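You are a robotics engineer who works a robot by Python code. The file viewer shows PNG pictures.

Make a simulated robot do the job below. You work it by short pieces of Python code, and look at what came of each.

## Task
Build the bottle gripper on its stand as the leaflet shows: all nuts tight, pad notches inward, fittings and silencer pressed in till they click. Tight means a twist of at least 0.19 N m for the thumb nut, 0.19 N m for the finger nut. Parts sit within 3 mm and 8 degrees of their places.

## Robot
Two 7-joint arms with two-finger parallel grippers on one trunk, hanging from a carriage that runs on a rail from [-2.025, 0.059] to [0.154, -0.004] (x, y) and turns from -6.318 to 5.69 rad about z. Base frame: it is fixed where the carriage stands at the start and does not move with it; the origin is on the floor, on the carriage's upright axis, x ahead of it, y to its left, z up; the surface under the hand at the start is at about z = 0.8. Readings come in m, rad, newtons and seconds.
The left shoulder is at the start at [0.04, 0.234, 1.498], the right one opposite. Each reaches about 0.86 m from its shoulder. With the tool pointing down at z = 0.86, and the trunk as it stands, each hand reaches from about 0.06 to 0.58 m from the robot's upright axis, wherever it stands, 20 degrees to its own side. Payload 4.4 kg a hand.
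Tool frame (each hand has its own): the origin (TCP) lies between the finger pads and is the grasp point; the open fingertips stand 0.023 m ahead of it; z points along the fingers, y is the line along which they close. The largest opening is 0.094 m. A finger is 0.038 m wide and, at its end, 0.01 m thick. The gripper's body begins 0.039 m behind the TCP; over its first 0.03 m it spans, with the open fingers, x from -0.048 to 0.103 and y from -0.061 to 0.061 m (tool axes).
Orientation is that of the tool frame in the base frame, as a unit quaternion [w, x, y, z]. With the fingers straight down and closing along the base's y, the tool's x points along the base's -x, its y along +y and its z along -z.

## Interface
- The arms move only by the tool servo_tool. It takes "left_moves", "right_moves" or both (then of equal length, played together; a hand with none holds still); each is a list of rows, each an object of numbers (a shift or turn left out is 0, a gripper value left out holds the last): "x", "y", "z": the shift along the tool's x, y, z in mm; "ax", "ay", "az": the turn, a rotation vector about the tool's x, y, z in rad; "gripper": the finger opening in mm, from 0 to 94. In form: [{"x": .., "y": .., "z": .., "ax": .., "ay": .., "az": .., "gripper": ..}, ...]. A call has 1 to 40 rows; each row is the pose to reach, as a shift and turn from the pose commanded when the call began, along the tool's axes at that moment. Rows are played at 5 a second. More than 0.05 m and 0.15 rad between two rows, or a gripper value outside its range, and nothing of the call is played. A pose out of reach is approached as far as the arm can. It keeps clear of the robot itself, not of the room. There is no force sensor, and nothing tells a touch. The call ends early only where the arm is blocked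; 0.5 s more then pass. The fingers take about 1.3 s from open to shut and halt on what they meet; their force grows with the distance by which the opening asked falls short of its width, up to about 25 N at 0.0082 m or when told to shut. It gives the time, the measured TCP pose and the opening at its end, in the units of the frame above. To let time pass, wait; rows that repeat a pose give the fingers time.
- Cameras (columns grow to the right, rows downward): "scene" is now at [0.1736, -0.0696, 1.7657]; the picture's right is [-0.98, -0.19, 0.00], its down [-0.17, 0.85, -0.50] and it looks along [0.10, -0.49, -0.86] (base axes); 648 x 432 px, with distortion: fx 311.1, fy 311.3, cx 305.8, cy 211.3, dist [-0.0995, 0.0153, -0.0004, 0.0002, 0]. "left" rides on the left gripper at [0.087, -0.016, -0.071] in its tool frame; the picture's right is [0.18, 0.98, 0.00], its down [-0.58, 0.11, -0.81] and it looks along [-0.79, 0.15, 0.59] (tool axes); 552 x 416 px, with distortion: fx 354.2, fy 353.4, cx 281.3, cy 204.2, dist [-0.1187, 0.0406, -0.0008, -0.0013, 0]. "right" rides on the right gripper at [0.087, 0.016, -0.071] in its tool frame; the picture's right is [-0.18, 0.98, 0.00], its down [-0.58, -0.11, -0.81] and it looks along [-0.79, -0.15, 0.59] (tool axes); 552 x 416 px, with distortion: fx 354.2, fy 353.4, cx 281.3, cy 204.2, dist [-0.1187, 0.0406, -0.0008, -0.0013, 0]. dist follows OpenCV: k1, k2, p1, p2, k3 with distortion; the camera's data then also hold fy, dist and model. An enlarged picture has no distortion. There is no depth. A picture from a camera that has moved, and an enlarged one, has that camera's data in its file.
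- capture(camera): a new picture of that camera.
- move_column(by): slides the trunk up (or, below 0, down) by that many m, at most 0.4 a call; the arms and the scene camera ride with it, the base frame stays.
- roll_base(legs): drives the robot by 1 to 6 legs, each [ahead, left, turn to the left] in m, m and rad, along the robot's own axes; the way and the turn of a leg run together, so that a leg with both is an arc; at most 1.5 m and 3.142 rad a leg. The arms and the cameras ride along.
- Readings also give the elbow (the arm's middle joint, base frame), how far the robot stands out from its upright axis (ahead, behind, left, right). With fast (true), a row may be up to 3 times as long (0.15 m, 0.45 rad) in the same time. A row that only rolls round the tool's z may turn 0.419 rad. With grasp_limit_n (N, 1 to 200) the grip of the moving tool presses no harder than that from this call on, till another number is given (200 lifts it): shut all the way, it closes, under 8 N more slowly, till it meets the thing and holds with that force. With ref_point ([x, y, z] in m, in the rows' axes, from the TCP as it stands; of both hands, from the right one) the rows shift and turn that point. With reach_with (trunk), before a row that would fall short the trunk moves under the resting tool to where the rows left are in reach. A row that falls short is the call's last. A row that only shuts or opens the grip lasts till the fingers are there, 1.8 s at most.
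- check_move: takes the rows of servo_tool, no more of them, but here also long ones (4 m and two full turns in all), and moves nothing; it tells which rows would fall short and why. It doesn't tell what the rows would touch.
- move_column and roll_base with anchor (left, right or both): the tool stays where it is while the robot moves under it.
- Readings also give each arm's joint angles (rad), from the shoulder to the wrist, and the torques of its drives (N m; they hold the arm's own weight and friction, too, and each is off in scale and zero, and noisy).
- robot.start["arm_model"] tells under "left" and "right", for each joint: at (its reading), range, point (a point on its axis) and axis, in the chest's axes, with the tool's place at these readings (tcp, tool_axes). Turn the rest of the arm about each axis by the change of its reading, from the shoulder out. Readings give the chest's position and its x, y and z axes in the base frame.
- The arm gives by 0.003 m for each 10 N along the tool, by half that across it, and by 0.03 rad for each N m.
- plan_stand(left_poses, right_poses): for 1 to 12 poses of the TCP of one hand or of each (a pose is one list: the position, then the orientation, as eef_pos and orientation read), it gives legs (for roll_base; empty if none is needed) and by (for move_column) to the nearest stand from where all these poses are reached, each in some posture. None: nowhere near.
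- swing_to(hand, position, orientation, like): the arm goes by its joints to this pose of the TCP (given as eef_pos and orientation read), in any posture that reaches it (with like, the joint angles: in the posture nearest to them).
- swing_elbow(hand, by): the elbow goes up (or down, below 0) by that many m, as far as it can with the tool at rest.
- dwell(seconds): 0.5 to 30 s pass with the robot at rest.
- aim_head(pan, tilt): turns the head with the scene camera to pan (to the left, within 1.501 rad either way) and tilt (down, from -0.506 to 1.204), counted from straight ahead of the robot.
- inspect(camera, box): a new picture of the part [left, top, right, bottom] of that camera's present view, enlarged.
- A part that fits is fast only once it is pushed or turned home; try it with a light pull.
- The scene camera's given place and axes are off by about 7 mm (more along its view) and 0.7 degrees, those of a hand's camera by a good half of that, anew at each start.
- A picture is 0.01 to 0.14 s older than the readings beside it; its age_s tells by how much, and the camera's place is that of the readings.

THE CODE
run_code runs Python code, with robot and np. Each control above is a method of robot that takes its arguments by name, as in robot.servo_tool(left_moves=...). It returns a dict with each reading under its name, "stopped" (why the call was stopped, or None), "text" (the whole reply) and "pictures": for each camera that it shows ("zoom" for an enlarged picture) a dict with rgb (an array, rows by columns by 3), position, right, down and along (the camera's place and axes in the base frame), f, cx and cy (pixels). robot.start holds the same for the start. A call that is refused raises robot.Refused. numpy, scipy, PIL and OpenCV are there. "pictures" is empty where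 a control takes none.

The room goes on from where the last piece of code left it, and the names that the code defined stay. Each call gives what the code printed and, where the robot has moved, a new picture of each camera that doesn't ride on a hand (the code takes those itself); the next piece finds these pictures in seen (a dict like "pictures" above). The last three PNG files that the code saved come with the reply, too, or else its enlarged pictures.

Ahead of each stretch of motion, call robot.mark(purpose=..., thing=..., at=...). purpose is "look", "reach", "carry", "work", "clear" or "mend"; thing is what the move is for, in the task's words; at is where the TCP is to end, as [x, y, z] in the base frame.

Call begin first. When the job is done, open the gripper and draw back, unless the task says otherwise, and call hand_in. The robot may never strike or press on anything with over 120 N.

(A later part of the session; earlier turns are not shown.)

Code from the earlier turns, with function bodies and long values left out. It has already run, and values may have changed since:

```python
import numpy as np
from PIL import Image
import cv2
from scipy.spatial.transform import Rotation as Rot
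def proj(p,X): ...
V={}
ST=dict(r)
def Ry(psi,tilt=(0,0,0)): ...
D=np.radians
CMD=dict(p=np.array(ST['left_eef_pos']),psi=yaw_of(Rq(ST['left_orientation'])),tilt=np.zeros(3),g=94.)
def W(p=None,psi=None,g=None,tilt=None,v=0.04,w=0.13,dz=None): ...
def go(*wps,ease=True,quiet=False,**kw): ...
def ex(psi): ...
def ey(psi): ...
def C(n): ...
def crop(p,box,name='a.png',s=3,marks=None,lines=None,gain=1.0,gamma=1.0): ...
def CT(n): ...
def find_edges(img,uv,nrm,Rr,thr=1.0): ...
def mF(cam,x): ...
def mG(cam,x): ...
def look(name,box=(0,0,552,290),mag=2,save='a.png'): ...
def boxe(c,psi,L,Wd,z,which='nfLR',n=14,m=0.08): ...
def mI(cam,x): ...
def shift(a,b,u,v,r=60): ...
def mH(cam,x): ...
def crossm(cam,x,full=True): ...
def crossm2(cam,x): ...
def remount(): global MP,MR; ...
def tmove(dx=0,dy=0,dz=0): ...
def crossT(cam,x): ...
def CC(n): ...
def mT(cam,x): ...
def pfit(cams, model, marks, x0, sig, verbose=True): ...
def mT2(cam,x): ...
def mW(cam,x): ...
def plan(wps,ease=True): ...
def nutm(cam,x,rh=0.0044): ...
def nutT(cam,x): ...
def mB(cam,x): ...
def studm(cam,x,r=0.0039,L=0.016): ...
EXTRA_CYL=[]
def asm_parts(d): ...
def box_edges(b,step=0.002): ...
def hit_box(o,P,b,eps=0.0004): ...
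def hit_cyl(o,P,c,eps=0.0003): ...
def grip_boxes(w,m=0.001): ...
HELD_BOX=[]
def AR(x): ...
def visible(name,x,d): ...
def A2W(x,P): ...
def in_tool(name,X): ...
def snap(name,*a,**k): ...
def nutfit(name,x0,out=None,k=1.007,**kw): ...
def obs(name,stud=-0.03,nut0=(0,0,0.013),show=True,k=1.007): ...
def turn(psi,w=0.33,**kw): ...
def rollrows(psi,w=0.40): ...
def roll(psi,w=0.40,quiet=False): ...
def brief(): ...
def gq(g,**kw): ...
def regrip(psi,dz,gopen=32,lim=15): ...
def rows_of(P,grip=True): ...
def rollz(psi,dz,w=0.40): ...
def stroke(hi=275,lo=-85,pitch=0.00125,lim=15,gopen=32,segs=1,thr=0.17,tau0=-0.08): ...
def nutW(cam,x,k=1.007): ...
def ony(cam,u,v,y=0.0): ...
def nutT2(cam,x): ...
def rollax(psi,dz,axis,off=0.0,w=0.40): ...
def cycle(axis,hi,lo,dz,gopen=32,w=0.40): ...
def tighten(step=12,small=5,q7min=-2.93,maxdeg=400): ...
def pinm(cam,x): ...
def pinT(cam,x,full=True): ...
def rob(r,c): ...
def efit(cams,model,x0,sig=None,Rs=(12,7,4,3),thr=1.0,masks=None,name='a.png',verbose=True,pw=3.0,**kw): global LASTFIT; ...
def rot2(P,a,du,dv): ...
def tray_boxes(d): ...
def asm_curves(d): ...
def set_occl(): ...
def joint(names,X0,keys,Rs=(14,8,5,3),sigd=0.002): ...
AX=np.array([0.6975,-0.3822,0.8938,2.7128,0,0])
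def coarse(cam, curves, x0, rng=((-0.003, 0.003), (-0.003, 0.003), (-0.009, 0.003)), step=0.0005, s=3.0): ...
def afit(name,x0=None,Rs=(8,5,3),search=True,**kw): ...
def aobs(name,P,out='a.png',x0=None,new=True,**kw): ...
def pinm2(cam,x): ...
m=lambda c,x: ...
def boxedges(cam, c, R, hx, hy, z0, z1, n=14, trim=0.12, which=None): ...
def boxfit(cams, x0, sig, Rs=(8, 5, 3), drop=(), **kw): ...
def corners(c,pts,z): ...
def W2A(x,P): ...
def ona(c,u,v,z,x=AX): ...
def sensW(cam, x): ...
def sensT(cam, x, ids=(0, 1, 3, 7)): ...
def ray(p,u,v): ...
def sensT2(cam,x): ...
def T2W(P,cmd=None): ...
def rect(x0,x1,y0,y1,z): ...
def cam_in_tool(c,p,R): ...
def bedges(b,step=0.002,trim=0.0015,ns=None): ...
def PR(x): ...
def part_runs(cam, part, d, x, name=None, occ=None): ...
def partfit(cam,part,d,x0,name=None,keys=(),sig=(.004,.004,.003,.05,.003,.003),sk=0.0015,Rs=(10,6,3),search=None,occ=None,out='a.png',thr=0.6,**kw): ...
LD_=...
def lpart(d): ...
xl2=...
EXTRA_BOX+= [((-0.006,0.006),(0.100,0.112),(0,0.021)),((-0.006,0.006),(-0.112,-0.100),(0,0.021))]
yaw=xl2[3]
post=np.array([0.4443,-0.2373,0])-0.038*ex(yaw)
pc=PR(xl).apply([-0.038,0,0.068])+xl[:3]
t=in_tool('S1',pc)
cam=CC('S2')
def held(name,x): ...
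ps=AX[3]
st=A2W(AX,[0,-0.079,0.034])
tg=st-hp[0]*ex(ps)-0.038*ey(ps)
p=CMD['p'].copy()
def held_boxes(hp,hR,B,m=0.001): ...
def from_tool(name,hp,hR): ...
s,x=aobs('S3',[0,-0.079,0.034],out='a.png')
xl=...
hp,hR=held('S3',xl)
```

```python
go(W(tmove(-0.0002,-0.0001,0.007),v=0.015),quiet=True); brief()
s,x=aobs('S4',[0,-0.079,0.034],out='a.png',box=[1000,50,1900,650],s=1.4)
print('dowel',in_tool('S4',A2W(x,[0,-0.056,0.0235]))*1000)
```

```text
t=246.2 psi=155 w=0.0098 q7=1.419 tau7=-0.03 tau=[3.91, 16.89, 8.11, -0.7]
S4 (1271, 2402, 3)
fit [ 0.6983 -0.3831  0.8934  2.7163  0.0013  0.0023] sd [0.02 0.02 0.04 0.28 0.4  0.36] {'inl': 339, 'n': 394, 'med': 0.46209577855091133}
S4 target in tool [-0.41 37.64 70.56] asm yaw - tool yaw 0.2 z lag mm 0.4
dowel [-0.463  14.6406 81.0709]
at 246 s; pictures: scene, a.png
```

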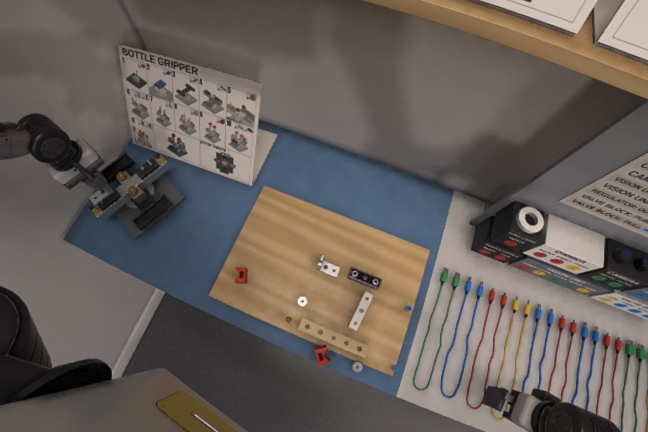

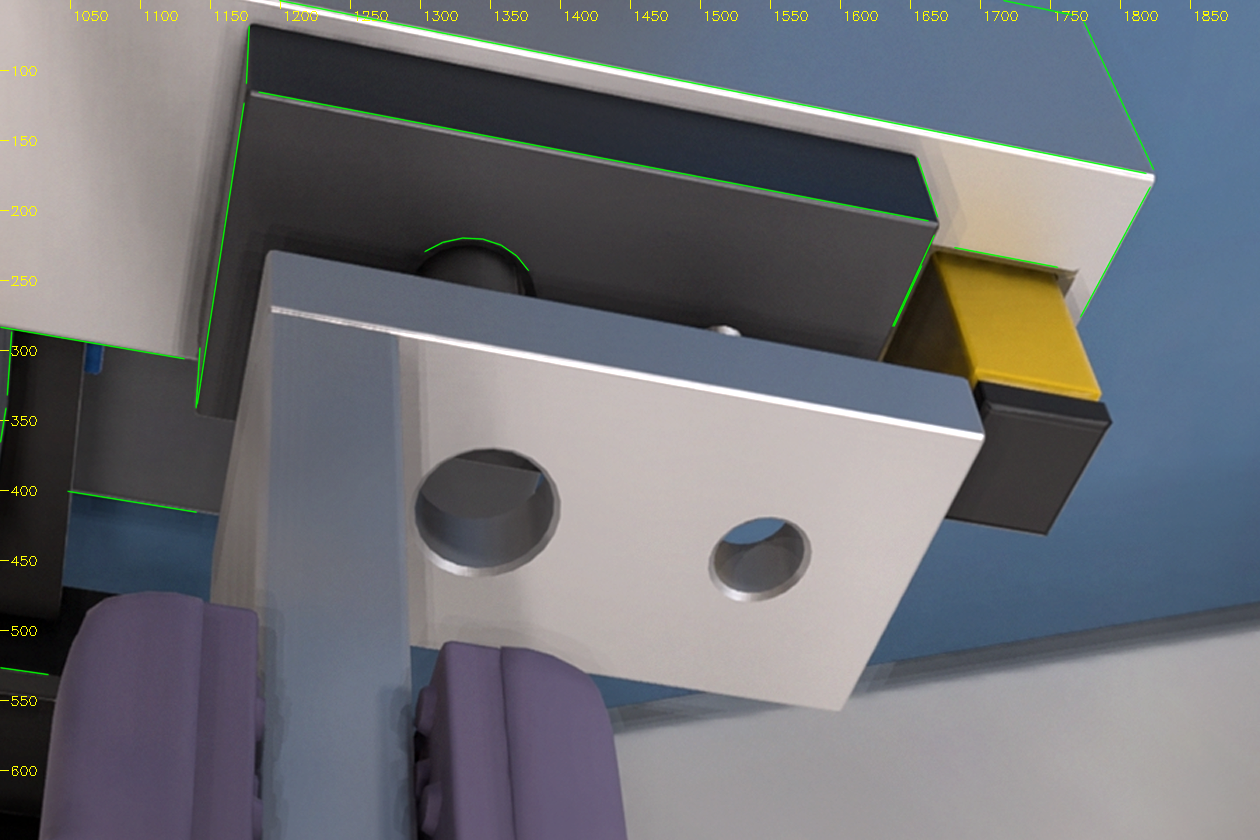

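```python
robot.mark(purpose='work',thing='finger',at=[float(a) for a in tmove(-0.0003,0,0.024)])
go(W(tmove(-0.0003,0,0.0125),psi=CMD['psi']+D(0.15),v=0.01),quiet=True); brief()
s,x=aobs('S5',[0,-0.079,0.034],out='a.png',box=[1000,50,1900,650],s=1.4)
print('dowel',in_tool('S5',A2W(x,[0,-0.056,0.0235]))*1000)
```

```text
t=246.9 psi=156 w=0.0098 q7=1.422 tau7=-0.07 tau=[3.89, 17.2, 7.28, -0.19]
S5 (1271, 2402, 3)
fit [ 0.6975 -0.383   0.8931  2.7186  0.001   0.0023] sd [0.02 0.02 0.04 0.3  0.43 0.38] {'inl': 350, 'n': 413, 'med': 0.5448029403742534}
S5 target in tool [ 0.71 37.38 58.4 ] asm yaw - tool yaw 0.18 z lag mm 0.7
dowel [ 0.6601 14.3806 68.9018]
at 247 s; pictures: scene, a.png
```

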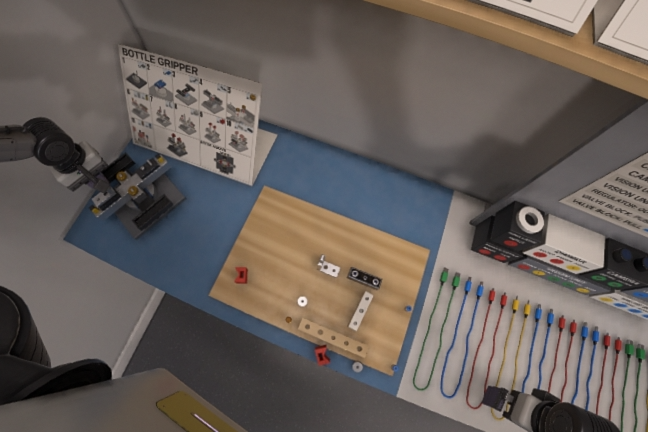

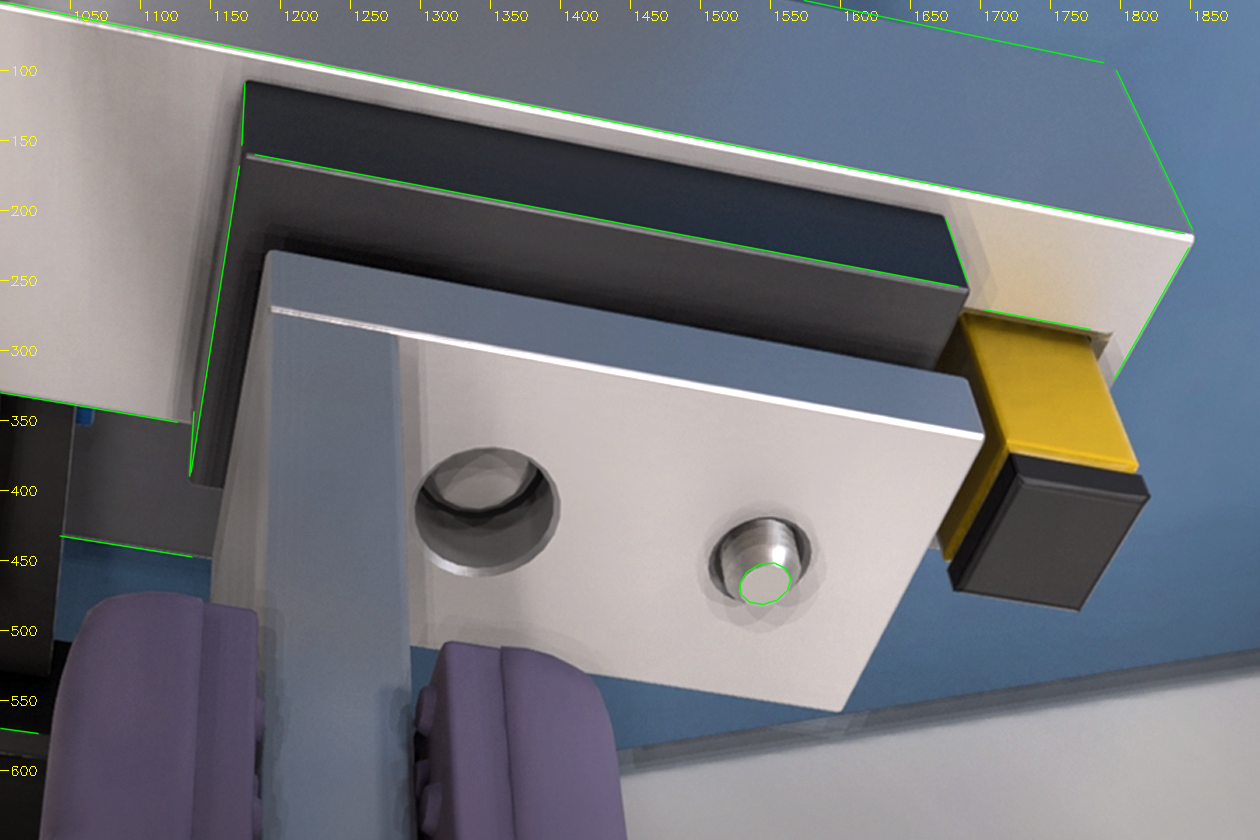

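```python
go(W(tmove(0.0003,-0.0001,0.0122),v=0.01),quiet=True); brief()
s,x=aobs('S6',[0,-0.079,0.012],out='a.png',box=[1000,50,1900,650],s=1.4)
xl,dl=partfit(CC('S6'),lpart,LD_,from_tool('S6',hp,hR),'S6',sig=(.002,.002,.002,.02,.01,.01),Rs=(8,5,3),out=None)
print('finger origin in assembly',W2A(x,xl[:3])*1000)
```

```text
t=247.6 psi=156 w=0.0098 q7=1.429 tau7=0.03 tau=[2.72, 14.19, 5.83, -2.18]
S6 (1271, 2402, 3)
fit [ 0.6976 -0.383   0.8906  2.7182  0.0009  0.0016] sd [0.02 0.02 0.04 0.31 0.41 0.39] {'inl': 319, 'n': 405, 'med': 0.676124516274679}
S6 target in tool [ 0.37 37.46 70.73] asm yaw - tool yaw 0.16 z lag mm 3.2
fit [ 0.7301 -0.311   0.9036  1.1397  0.0023  0.0119] sd [0.07 0.03 0.11 1.12 1.38 1.11] {'inl': 123, 'n': 185, 'med': 0.9285569454565865}
finger origin in assembly [ -0.0847 -79.0562  13.0067]
at 248 s; pictures: scene, a.png
```

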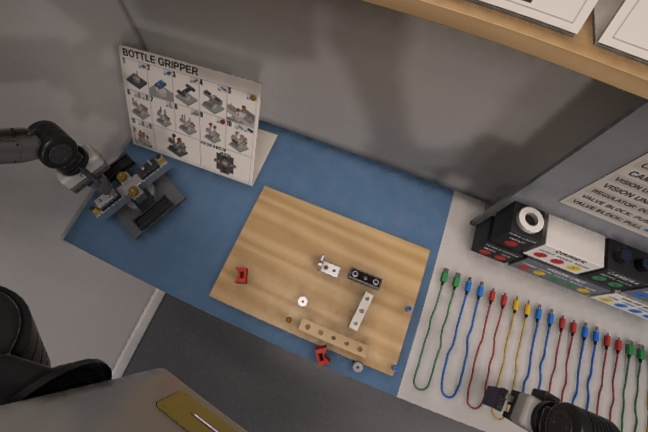

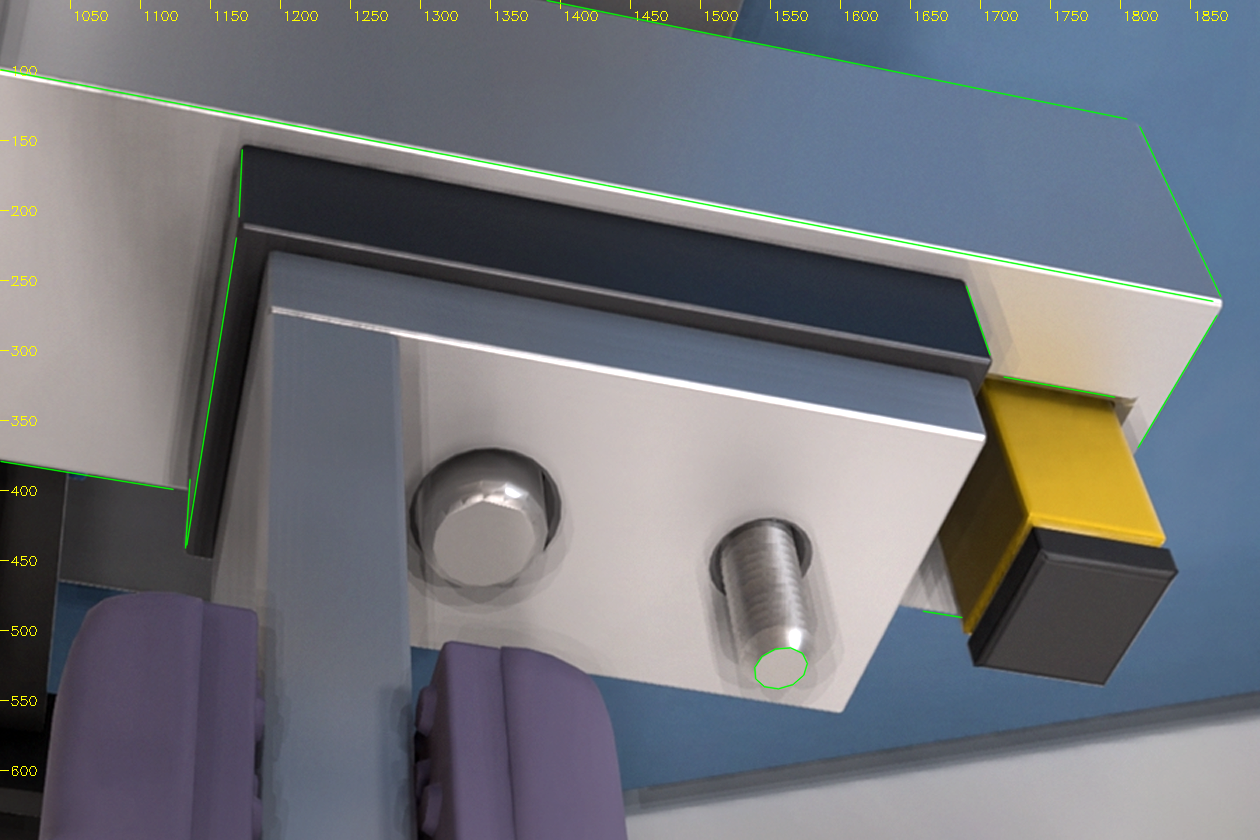

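```python
robot.mark(purpose='clear',thing='finger',at=[float(CMD['p'][0]),float(CMD['p'][1]),1.04])
gq(26); brief(); hb=list(HELD_BOX)
s,x=aobs('S7',[0,-0.079,0.012],out='a.png',box=[1000,50,1900,650],s=1.4)
HELD_BOX[:]=[]
xl,dl=partfit(CC('S7'),lpart,LD_,np.r_[A2W(x,[0,-0.079,0.012]),x[3]-np.pi/2,0,0],'S7',sig=(.002,.002,.002,.02,.01,.01),Rs=(8,5,3),out='b.png',gain=1.3)
print('finger origin in assembly',W2A(x,xl[:3])*1000)
```

```text
t=248.4 psi=156 w=0.0254 q7=1.429 tau7=-0.02 tau=[4.77, 18.44, 7.73, 0.0]
S7 (1271, 2402, 3)
fit [ 0.6974 -0.383   0.8938  2.7174  0.0001  0.0025] sd [0.02 0.02 0.03 0.28 0.39 0.38] {'inl': 285, 'n': 380, 'med': 0.5433498986236073}
S7 target in tool [ 0.46 37.44 67.55] asm yaw - tool yaw 0.11 z lag mm -0.0
fit [ 0.7308 -0.3107  0.9058  1.1477 -0.0031 -0.0001] sd [0.05 0.02 0.07 0.8  0.41 0.85] {'inl': 220, 'n': 304, 'med': 0.6301338177340713}
finger origin in assembly [ -0.662  -79.5922  12.0003]
at 248 s; pictures: scene, a.png, b.png
```

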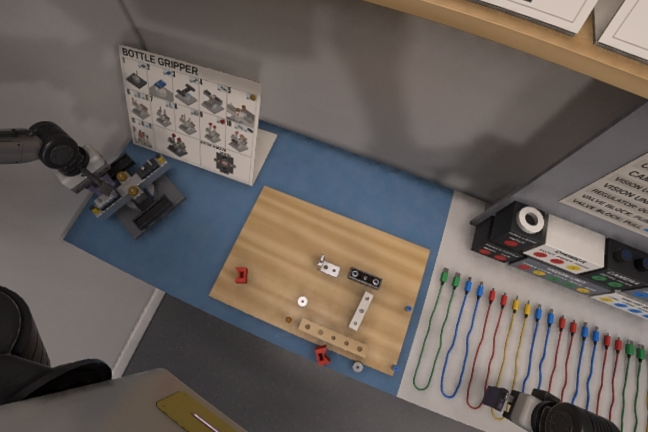

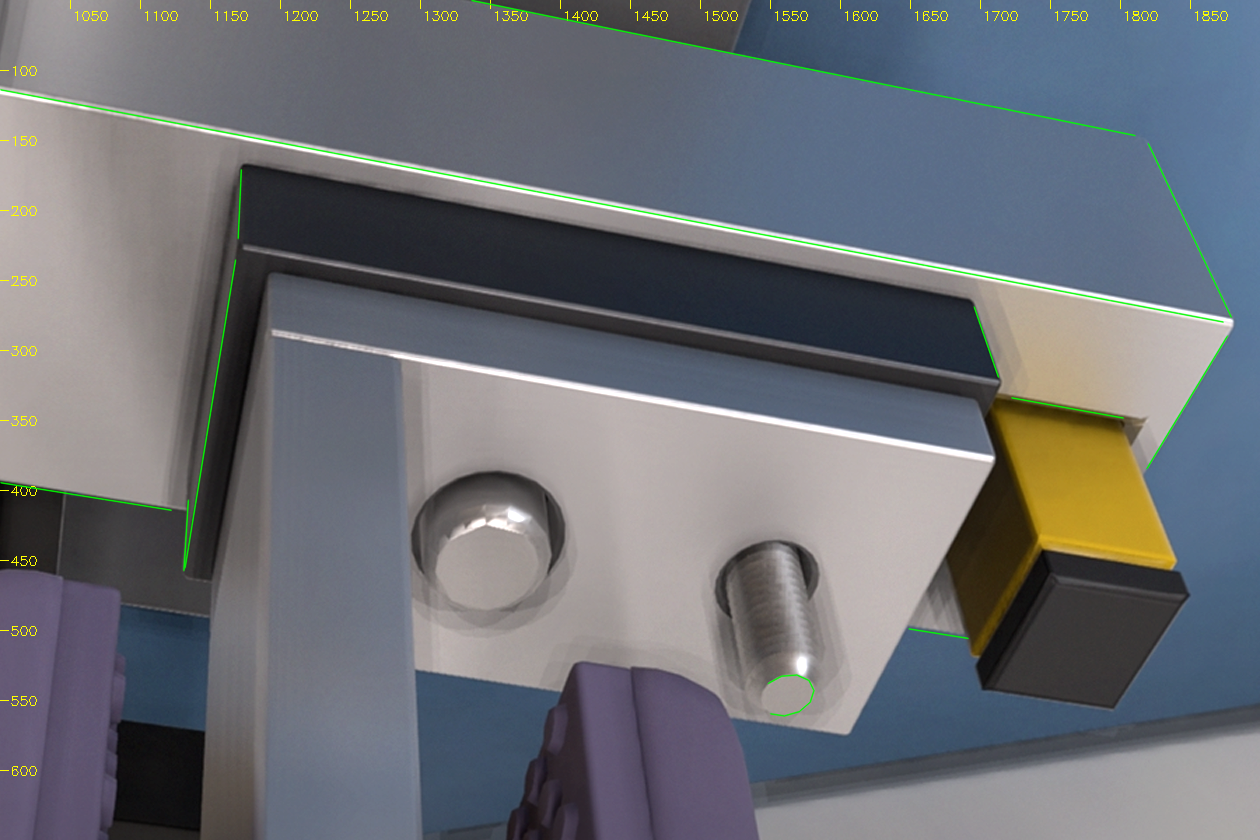

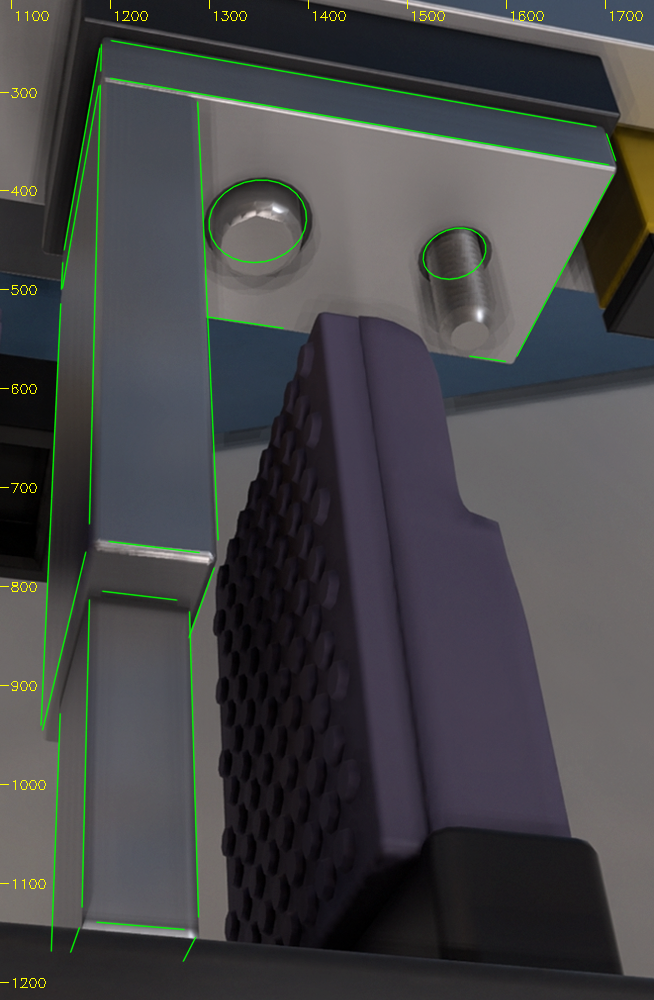

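```python
def lboxes(sv):
    return [((-0.014,0.014),tuple(sorted((sv*0.036,sv*0.092))),(0.012,0.019)),((-0.014,0.014),tuple(sorted((sv*0.036,sv*0.046))),(0.019,0.081)),((-0.008,0.008),tuple(sorted((sv*0.037,sv*0.045))),(0.081,0.111))]
EXTRA_BOX+=lboxes(-1)
p=CMD['p'].copy(); yaw=D(178.4); e=ex(CMD['psi'])
post=np.array([0.1138,-0.3838,0])-0.038*ex(yaw); tg=post+[0,0,0.936]
robot.mark(purpose='reach',thing='finger',at=[float(tg[0]),float(tg[1]),0.877])
go(W(p+0.05*e+[0,0,0.012],v=0.03),W([0.55,-0.33,0.985],psi=D(138),v=0.045),W([tg[0]+0.03,tg[1]+0.004,0.955],psi=yaw-np.pi/2,v=0.048),W(tg,v=0.025))
print(ST['left_elbow'])
snap('S8',save=None); cam=CC('S8')
xl,dl=partfit(cam,lpart,LD_,[0.1138,-0.3838,0.808,yaw,0,0],'S8',sig=(.004,.004,.002,.05,.002,.002),Rs=(10,6,3),search=((-.003,.003),)*3,gain=1.3)
pc=PR(xl).apply([-0.038,0,0.069])+xl[:3]; t=in_tool('S8',pc); print(t*1000,np.degrees(xl[3]))
```

```text
t=252.0 pos=[ 0.1504 -0.3857  0.9377] err_mm=[-1.39 -0.83  1.66] psi=88.4 dpsi=-0.11 tilt=[0.003  0.0003] w=0.0254
   q=[1.031, 0.492, -1.77, 1.887, 0.962, -1.323, 1.686] tau=[22.24, 1.83, 9.11, 5.03, 0.01, 0.16, -0.03] stop=None
[0.4624, -0.4029, 1.1974]
S8 (1271, 2402, 3)
fit [ 0.1145 -0.3836  0.8077  3.113   0.      0.0009] sd [0.03 0.08 0.14 1.03 0.5  0.37] {'inl': 185, 'n': 243, 'med': 0.3705992822656732}
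[ 0.1422  0.75   59.3395] 178.36381418888502
at 252 s; pictures: scene, a.png
```

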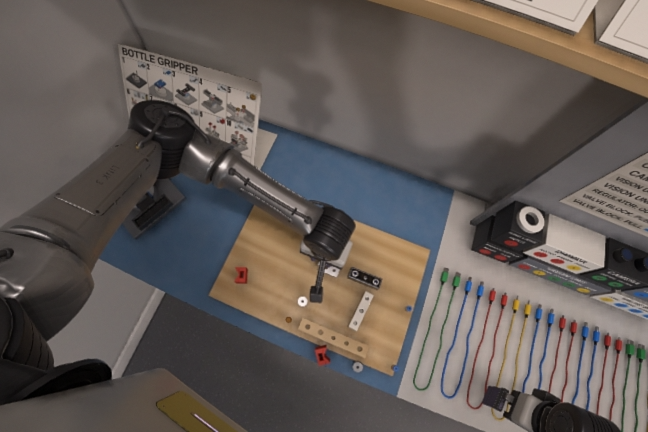

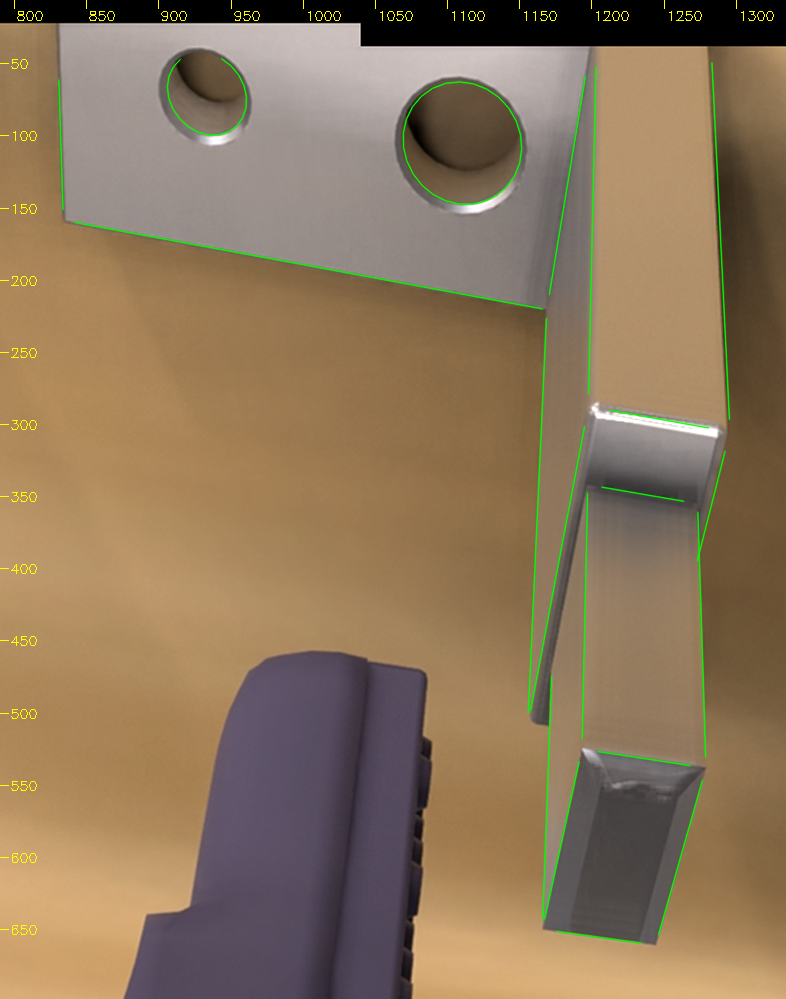

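```python
go(W(tmove(t[0],t[1]*0.8,t[2]),v=0.025),quiet=True)
gq(0); brief()
snap('S9',save=None); cam=CC('S9')
xl,dl=partfit(cam,lpart,LD_,xl,'S9',sig=(.004,.004,.002,.05,.01,.01),Rs=(10,6,3),search=((-.003,.003),)*3,gain=1.5)
hp,hR=held('S9',xl); print(hp*1000,hR.as_matrix().round(4))
```

```text
t=253.7 psi=88 w=0.0097 q7=1.644 tau7=-0.1 tau=[21.38, 1.77, 8.71, 4.9]
S9 (1271, 2402, 3)
fit [ 0.1144 -0.3847  0.8076  3.1125  0.0005 -0.0006] sd [0.03 0.05 0.07 1.37 1.26 1.55] {'inl': 119, 'n': 177, 'med': 0.7997410896703705}
[ -1.0409 -38.0144  69.0451] [[ 0.0011 -1.     -0.0005]
 [-1.     -0.0011 -0.0006]
 [ 0.0006  0.0005 -1.    ]]
at 254 s; pictures: scene, a.png
```

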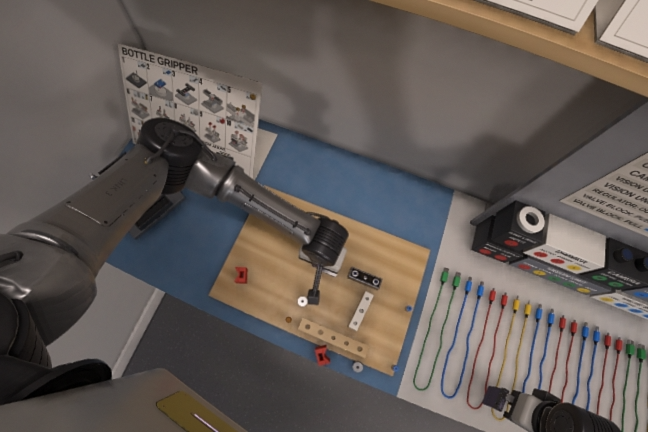

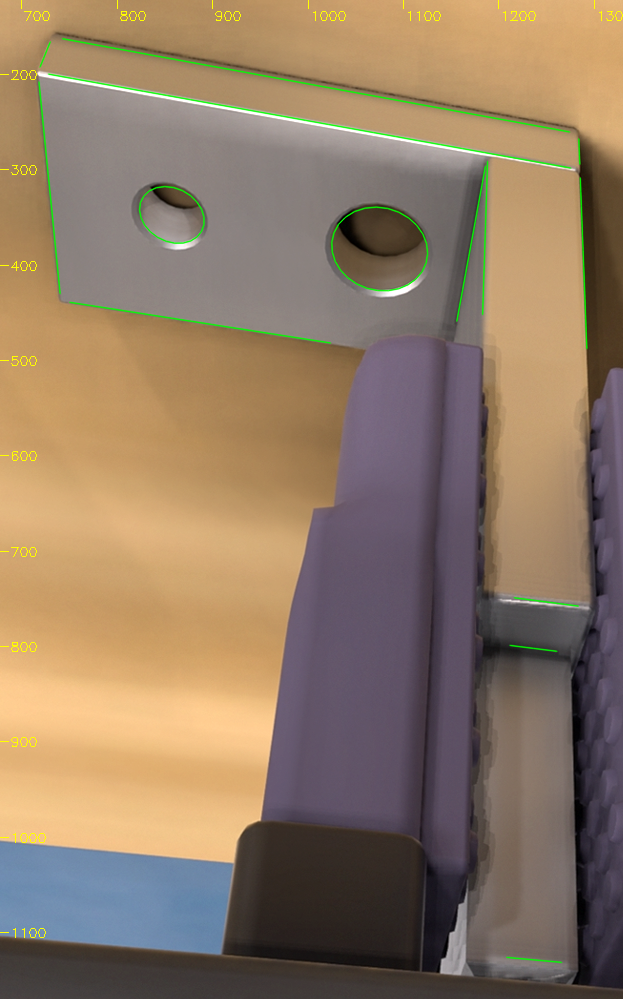

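```python
ps=AX[3]
st=A2W(AX,[0,0.079,0.034]); tg=st-hp[0]*ex(ps)-hp[1]*ey(ps); tg[2]=1.004
robot.mark(purpose='carry',thing='finger',at=[float(tg[0]),float(tg[1]),0.975])
p=CMD['p'].copy()
go(W(dz=0.02,v=0.025),W([p[0]+0.03,p[1],0.94],psi=D(95),v=0.035),W([0.45,-0.385,1.008],psi=D(135),v=0.045),W([tg[0]-0.02,tg[1]+0.006,1.015],psi=ps,v=0.04),W(tg,v=0.02))
print(ST['left_elbow'])
HELD_BOX[:]=held_boxes(hp,hR,lpart(LD_)[1])
s,x=aobs('S10',[0,0.079,0.034],out='a.png')
print('dowel',in_tool('S10',A2W(x,[0,0.056,0.0235]))*1000)
xl,dl=partfit(CC('S10'),lpart,LD_,from_tool('S10',hp,hR),'S10',sig=(.002,.002,.002,.02,.01,.01),Rs=(8,5,3),gain=1.5,out='b.png')
hp,hR=held('S10',xl); print(hp*1000,hR.as_matrix().round(4))
```

```text
t=257.5 pos=[ 0.6794 -0.4187  1.0047] err_mm=[-0.08  0.36  0.68] psi=155.4 dpsi=0.24 tilt=[ 0.0006 -0.0019] w=0.0096
   q=[0.916, 1.625, -1.592, 1.747, 1.471, -0.902, 1.496] tau=[8.66, 17.0, 9.47, 0.12, -0.02, -0.02, 0.0] stop=None
[0.7362, -0.1722, 1.3687]
S10 (1271, 2402, 3)
fit [ 0.6972 -0.3842  0.894   2.7093 -0.0029 -0.0012] sd [0.04 0.02 0.06 0.26 0.51 0.45] {'inl': 344, 'n': 402, 'med': 0.7310482100618838}
S10 target in tool [ -1.27 -39.94  75.84] asm yaw - tool yaw -0.2 z lag mm -0.2
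dowel [ -1.37   -16.9582  86.3869]
fit [ 0.6642 -0.454   0.9353 -1.9991  0.0004  0.0012] sd [0.04 0.03 0.08 1.23 0.95 1.47] {'inl': 125, 'n': 178, 'med': 0.6594683308237135}
[ -0.6444 -38.1469  68.6618] [[-0.0005 -1.     -0.0013]
 [-1.      0.0005  0.0001]
 [-0.0001  0.0013 -1.    ]]
at 258 s; pictures: scene, a.png, b.png
```

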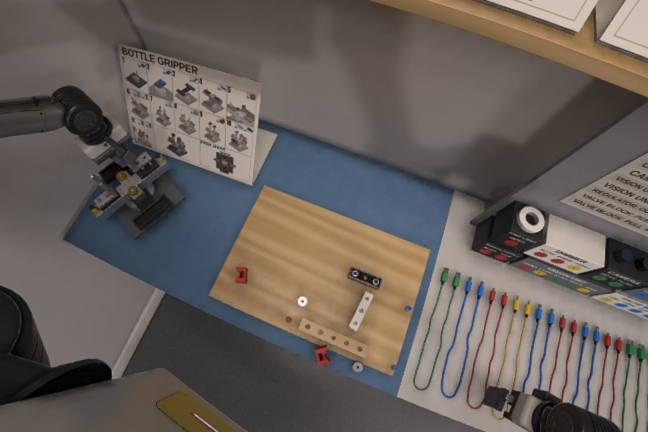

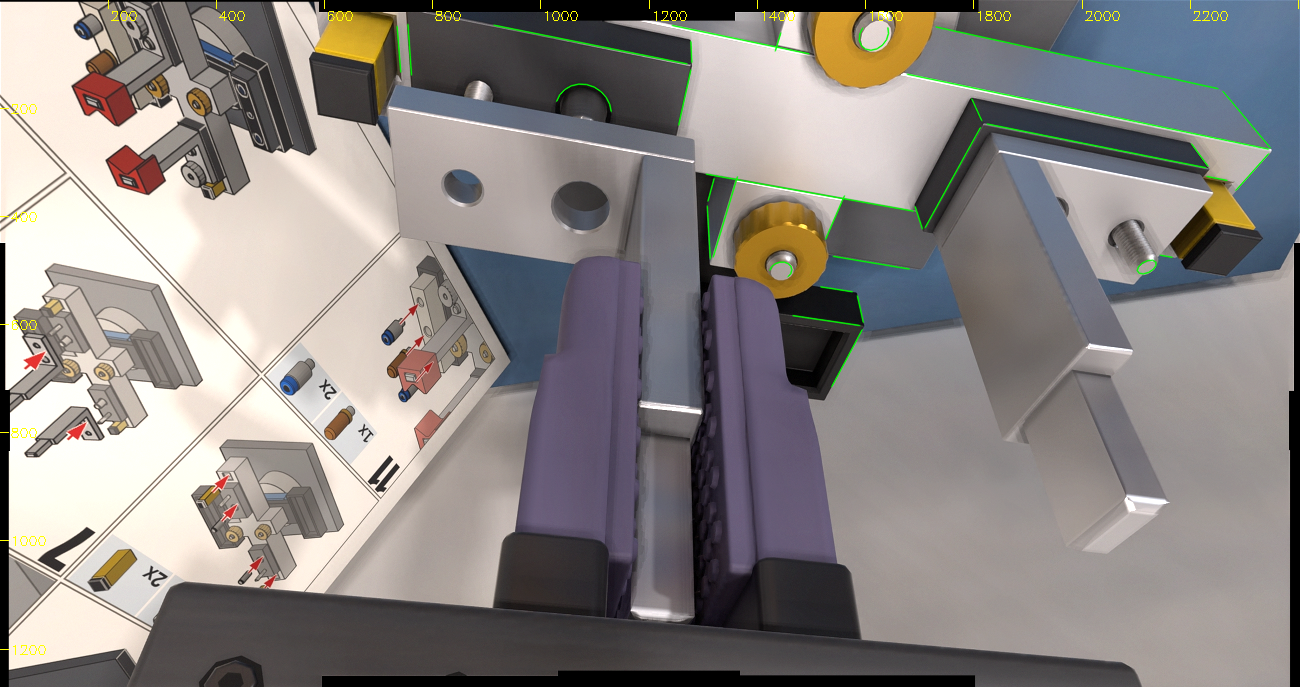

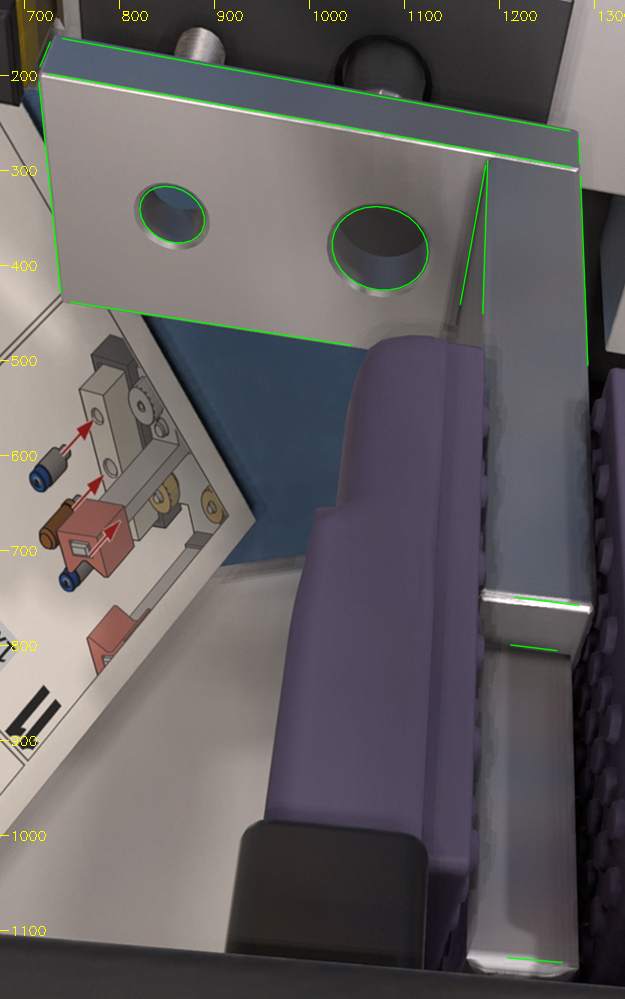

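```python
go(W(tmove(-0.0002,-0.0014,0.006),psi=CMD['psi']-D(0.15),v=0.012),quiet=True); brief()
s,x=aobs('S11',[0,0.079,0.034],out='a.png',box=[500,30,1400,630],s=1.4)
print('dowel',in_tool('S11',A2W(x,[0,0.056,0.0235]))*1000)
```

```text
t=258.1 psi=155 w=0.0096 q7=1.491 tau7=-0.03 tau=[8.83, 18.47, 9.17, -0.01]
S11 (1271, 2402, 3)
fit [ 0.6977 -0.3834  0.8938  2.7149 -0.003  -0.0009] sd [0.04 0.02 0.06 0.24 0.49 0.43] {'inl': 351, 'n': 413, 'med': 0.6875040639464398}
S11 target in tool [ -1.73 -37.58  70.05] asm yaw - tool yaw 0.27 z lag mm 0.0
dowel [ -1.6419 -14.602   80.6044]
at 258 s; pictures: scene, a.png
```

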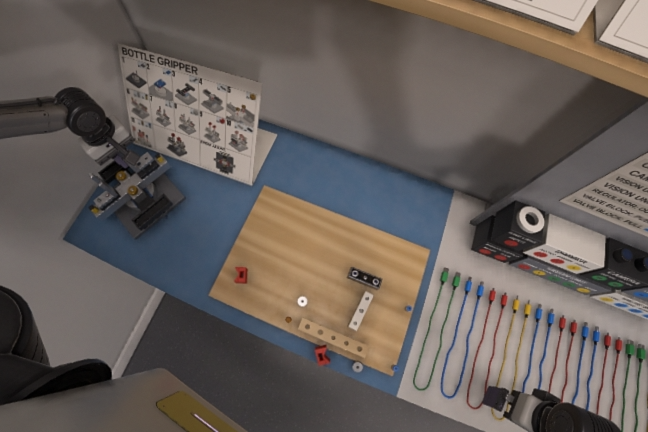

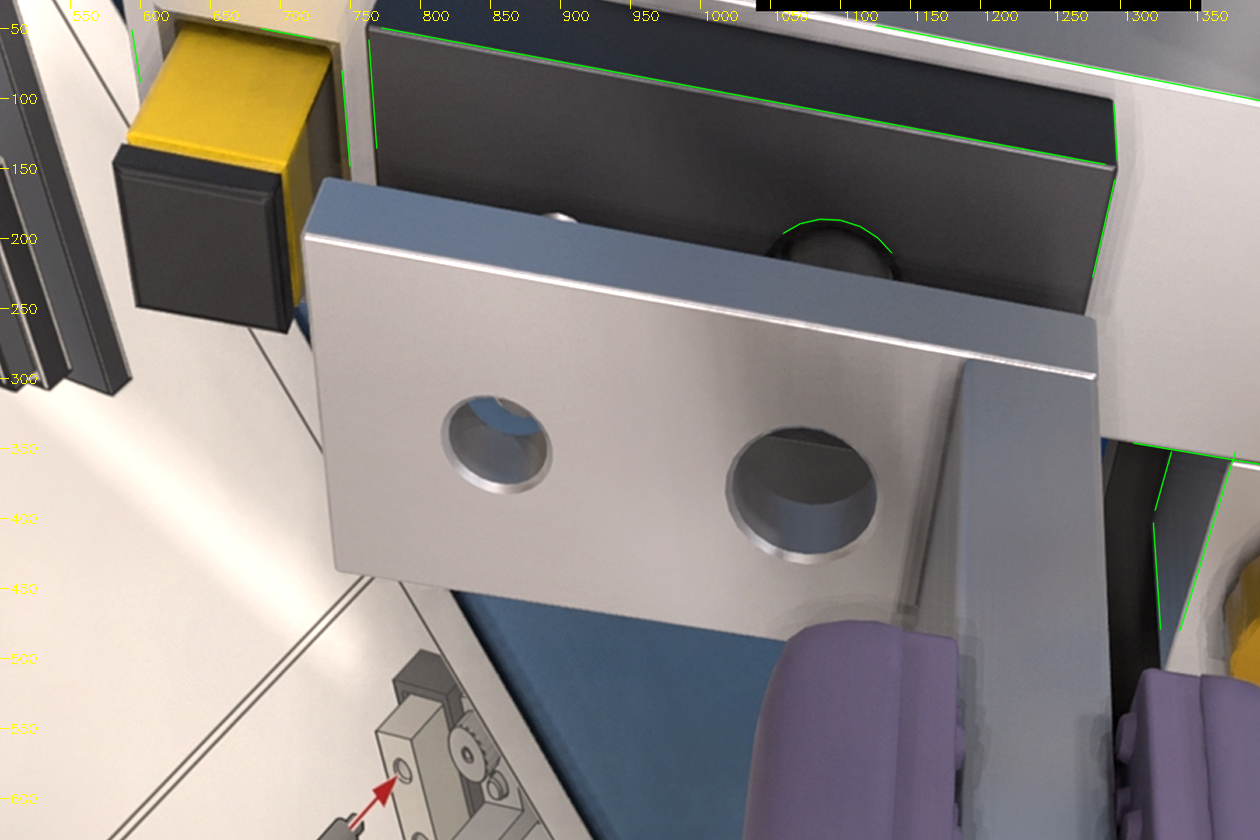

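```python
robot.mark(purpose='work',thing='finger',at=[float(a) for a in tmove(-0.0005,0.0002,0.025)])
go(W(tmove(-0.0005,0.0002,0.002),v=0.005),W(tmove(-0.0005,0.0002,0.0125),v=0.01),quiet=True); brief()
s,x=aobs('S12',[0,0.079,0.034],out='a.png',box=[500,30,1400,630],s=1.4)
print('dowel',in_tool('S12',A2W(x,[0,0.056,0.0235]))*1000)
```

```text
t=259.0 psi=155 w=0.0096 q7=1.491 tau7=-0.1 tau=[8.78, 17.22, 9.06, -0.24]
S12 (1271, 2402, 3)
fit [ 0.6974 -0.3829  0.8933  2.7149 -0.0032  0.0004] sd [0.03 0.02 0.05 0.25 0.5  0.43] {'inl': 336, 'n': 410, 'med': 0.7588961712599774}
S12 target in tool [ -0.74 -37.35  57.98] asm yaw - tool yaw 0.27 z lag mm 0.5
dowel [ -0.6441 -14.3848  68.5544]
at 259 s; pictures: scene, a.png
```

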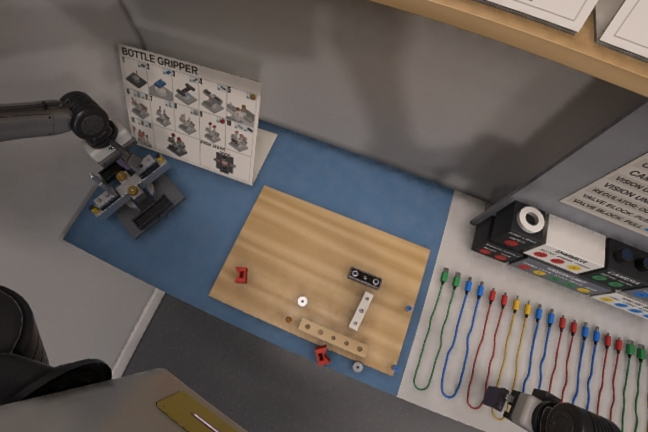

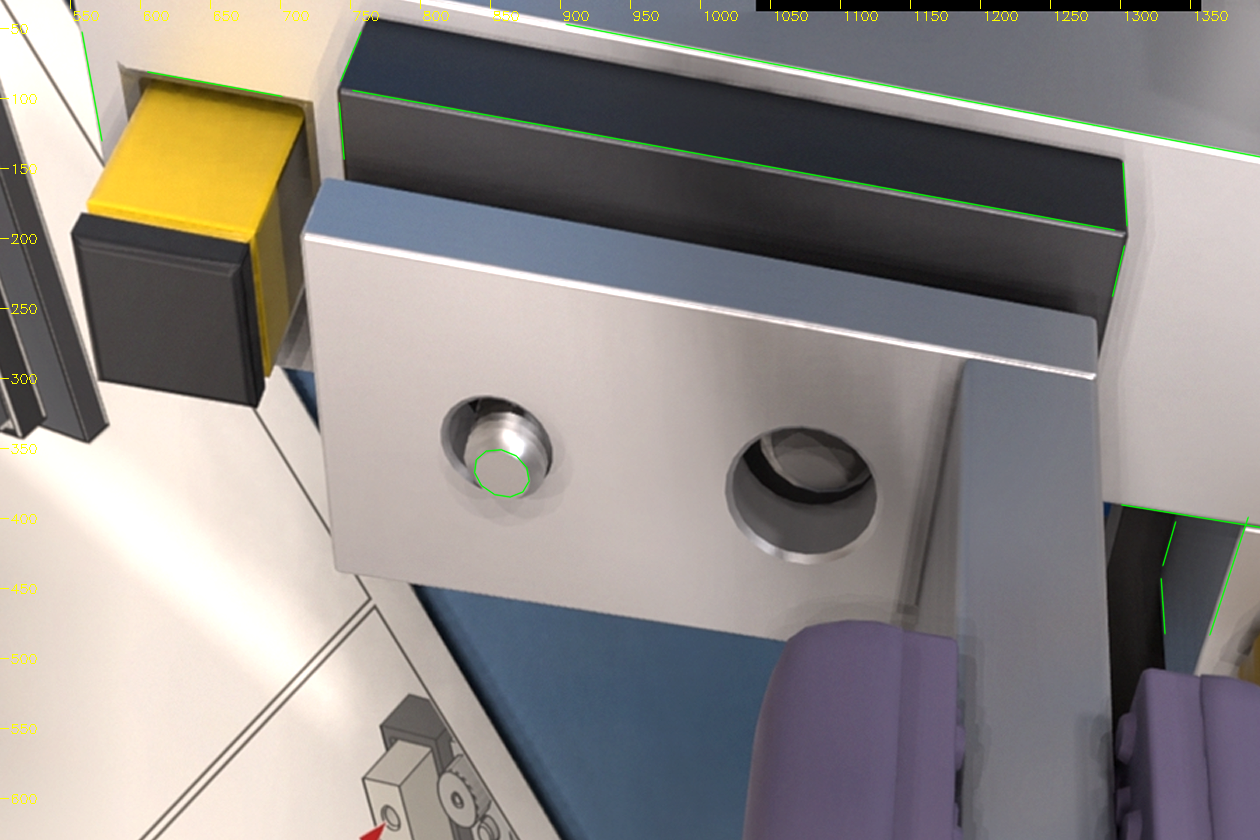

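```python
go(W(tmove(0.0,0.0005,0.002),v=0.005),W(tmove(0.0,0.0005,0.0125),v=0.01),quiet=True); brief()
s,x=aobs('S13',[0,0.079,0.012],out='a.png',box=[500,30,1400,630],s=1.4)
xl,dl=partfit(CC('S13'),lpart,LD_,from_tool('S13',hp,hR),'S13',sig=(.002,.002,.002,.02,.01,.01),Rs=(8,5,3),out=None)
print('finger origin in assembly',W2A(x,xl[:3])*1000)
```

```text
t=259.8 psi=155 w=0.0096 q7=1.485 tau7=-0.08 tau=[7.26, 17.67, 7.14, -0.97]
S13 (1271, 2402, 3)
fit [ 0.6972 -0.3827  0.8922  2.7176 -0.0034 -0.0006] sd [0.03 0.02 0.04 0.26 0.48 0.39] {'inl': 288, 'n': 404, 'med': 0.7115049981173719}
S13 target in tool [ -0.75 -37.86  68.53] asm yaw - tool yaw 0.42 z lag mm 1.6
fit [ 0.6643 -0.455   0.904  -2.0053 -0.0009  0.009 ] sd [0.04 0.03 0.09 1.28 0.94 1.72] {'inl': 112, 'n': 179, 'med': 0.6164657059742238}
finger origin in assembly [ 0.2212 79.4916 11.5679]
at 260 s; pictures: scene, a.png
```

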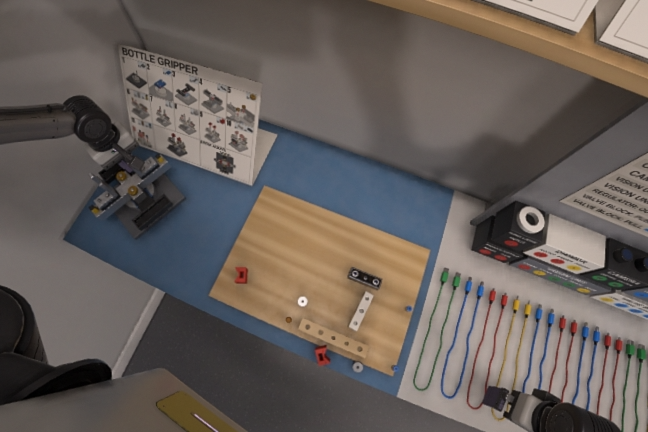

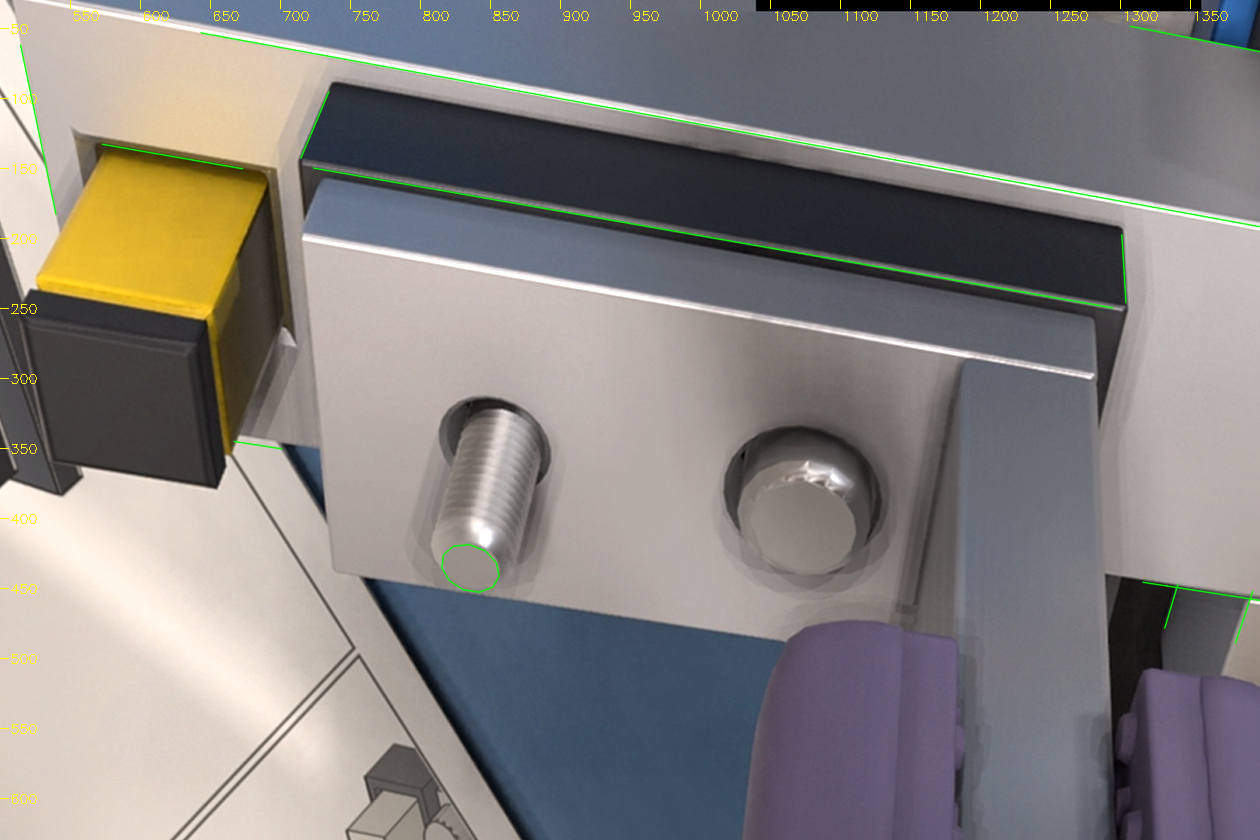

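```python
EXTRA_BOX+=lboxes(1)
N1=np.array([0.1618,-0.2807,0.8217]); N2=np.array([-0.018,-0.183,0.815])
ims=[]
for n in ['LC','LD','Q1','SF']:
    c=C(n); q=proj(c,(N1-[0,0,0.006])[None])[0]; k=c['f']*0.022/np.linalg.norm(N1-c['position']); print(n,q,k)
    ims.append(cv2.resize(crop(c,[q[0]-k,q[1]-k,q[0]+k,q[1]+k],None,600/(2*k),gain=1.3),(600,600)))
Image.fromarray(np.vstack([np.hstack(ims[:2]),np.hstack(ims[2:])])).save('a.png')
```

```text
LC [458.5746 568.8359] 148.62436775049008
LD [212.5466 730.5182] 190.06629199192113
Q1 [1120.7675  952.2039] 142.66209876701438
SF [1361.119   943.0658] 51.11993199325241
at 260 s; pictures: a.png
```

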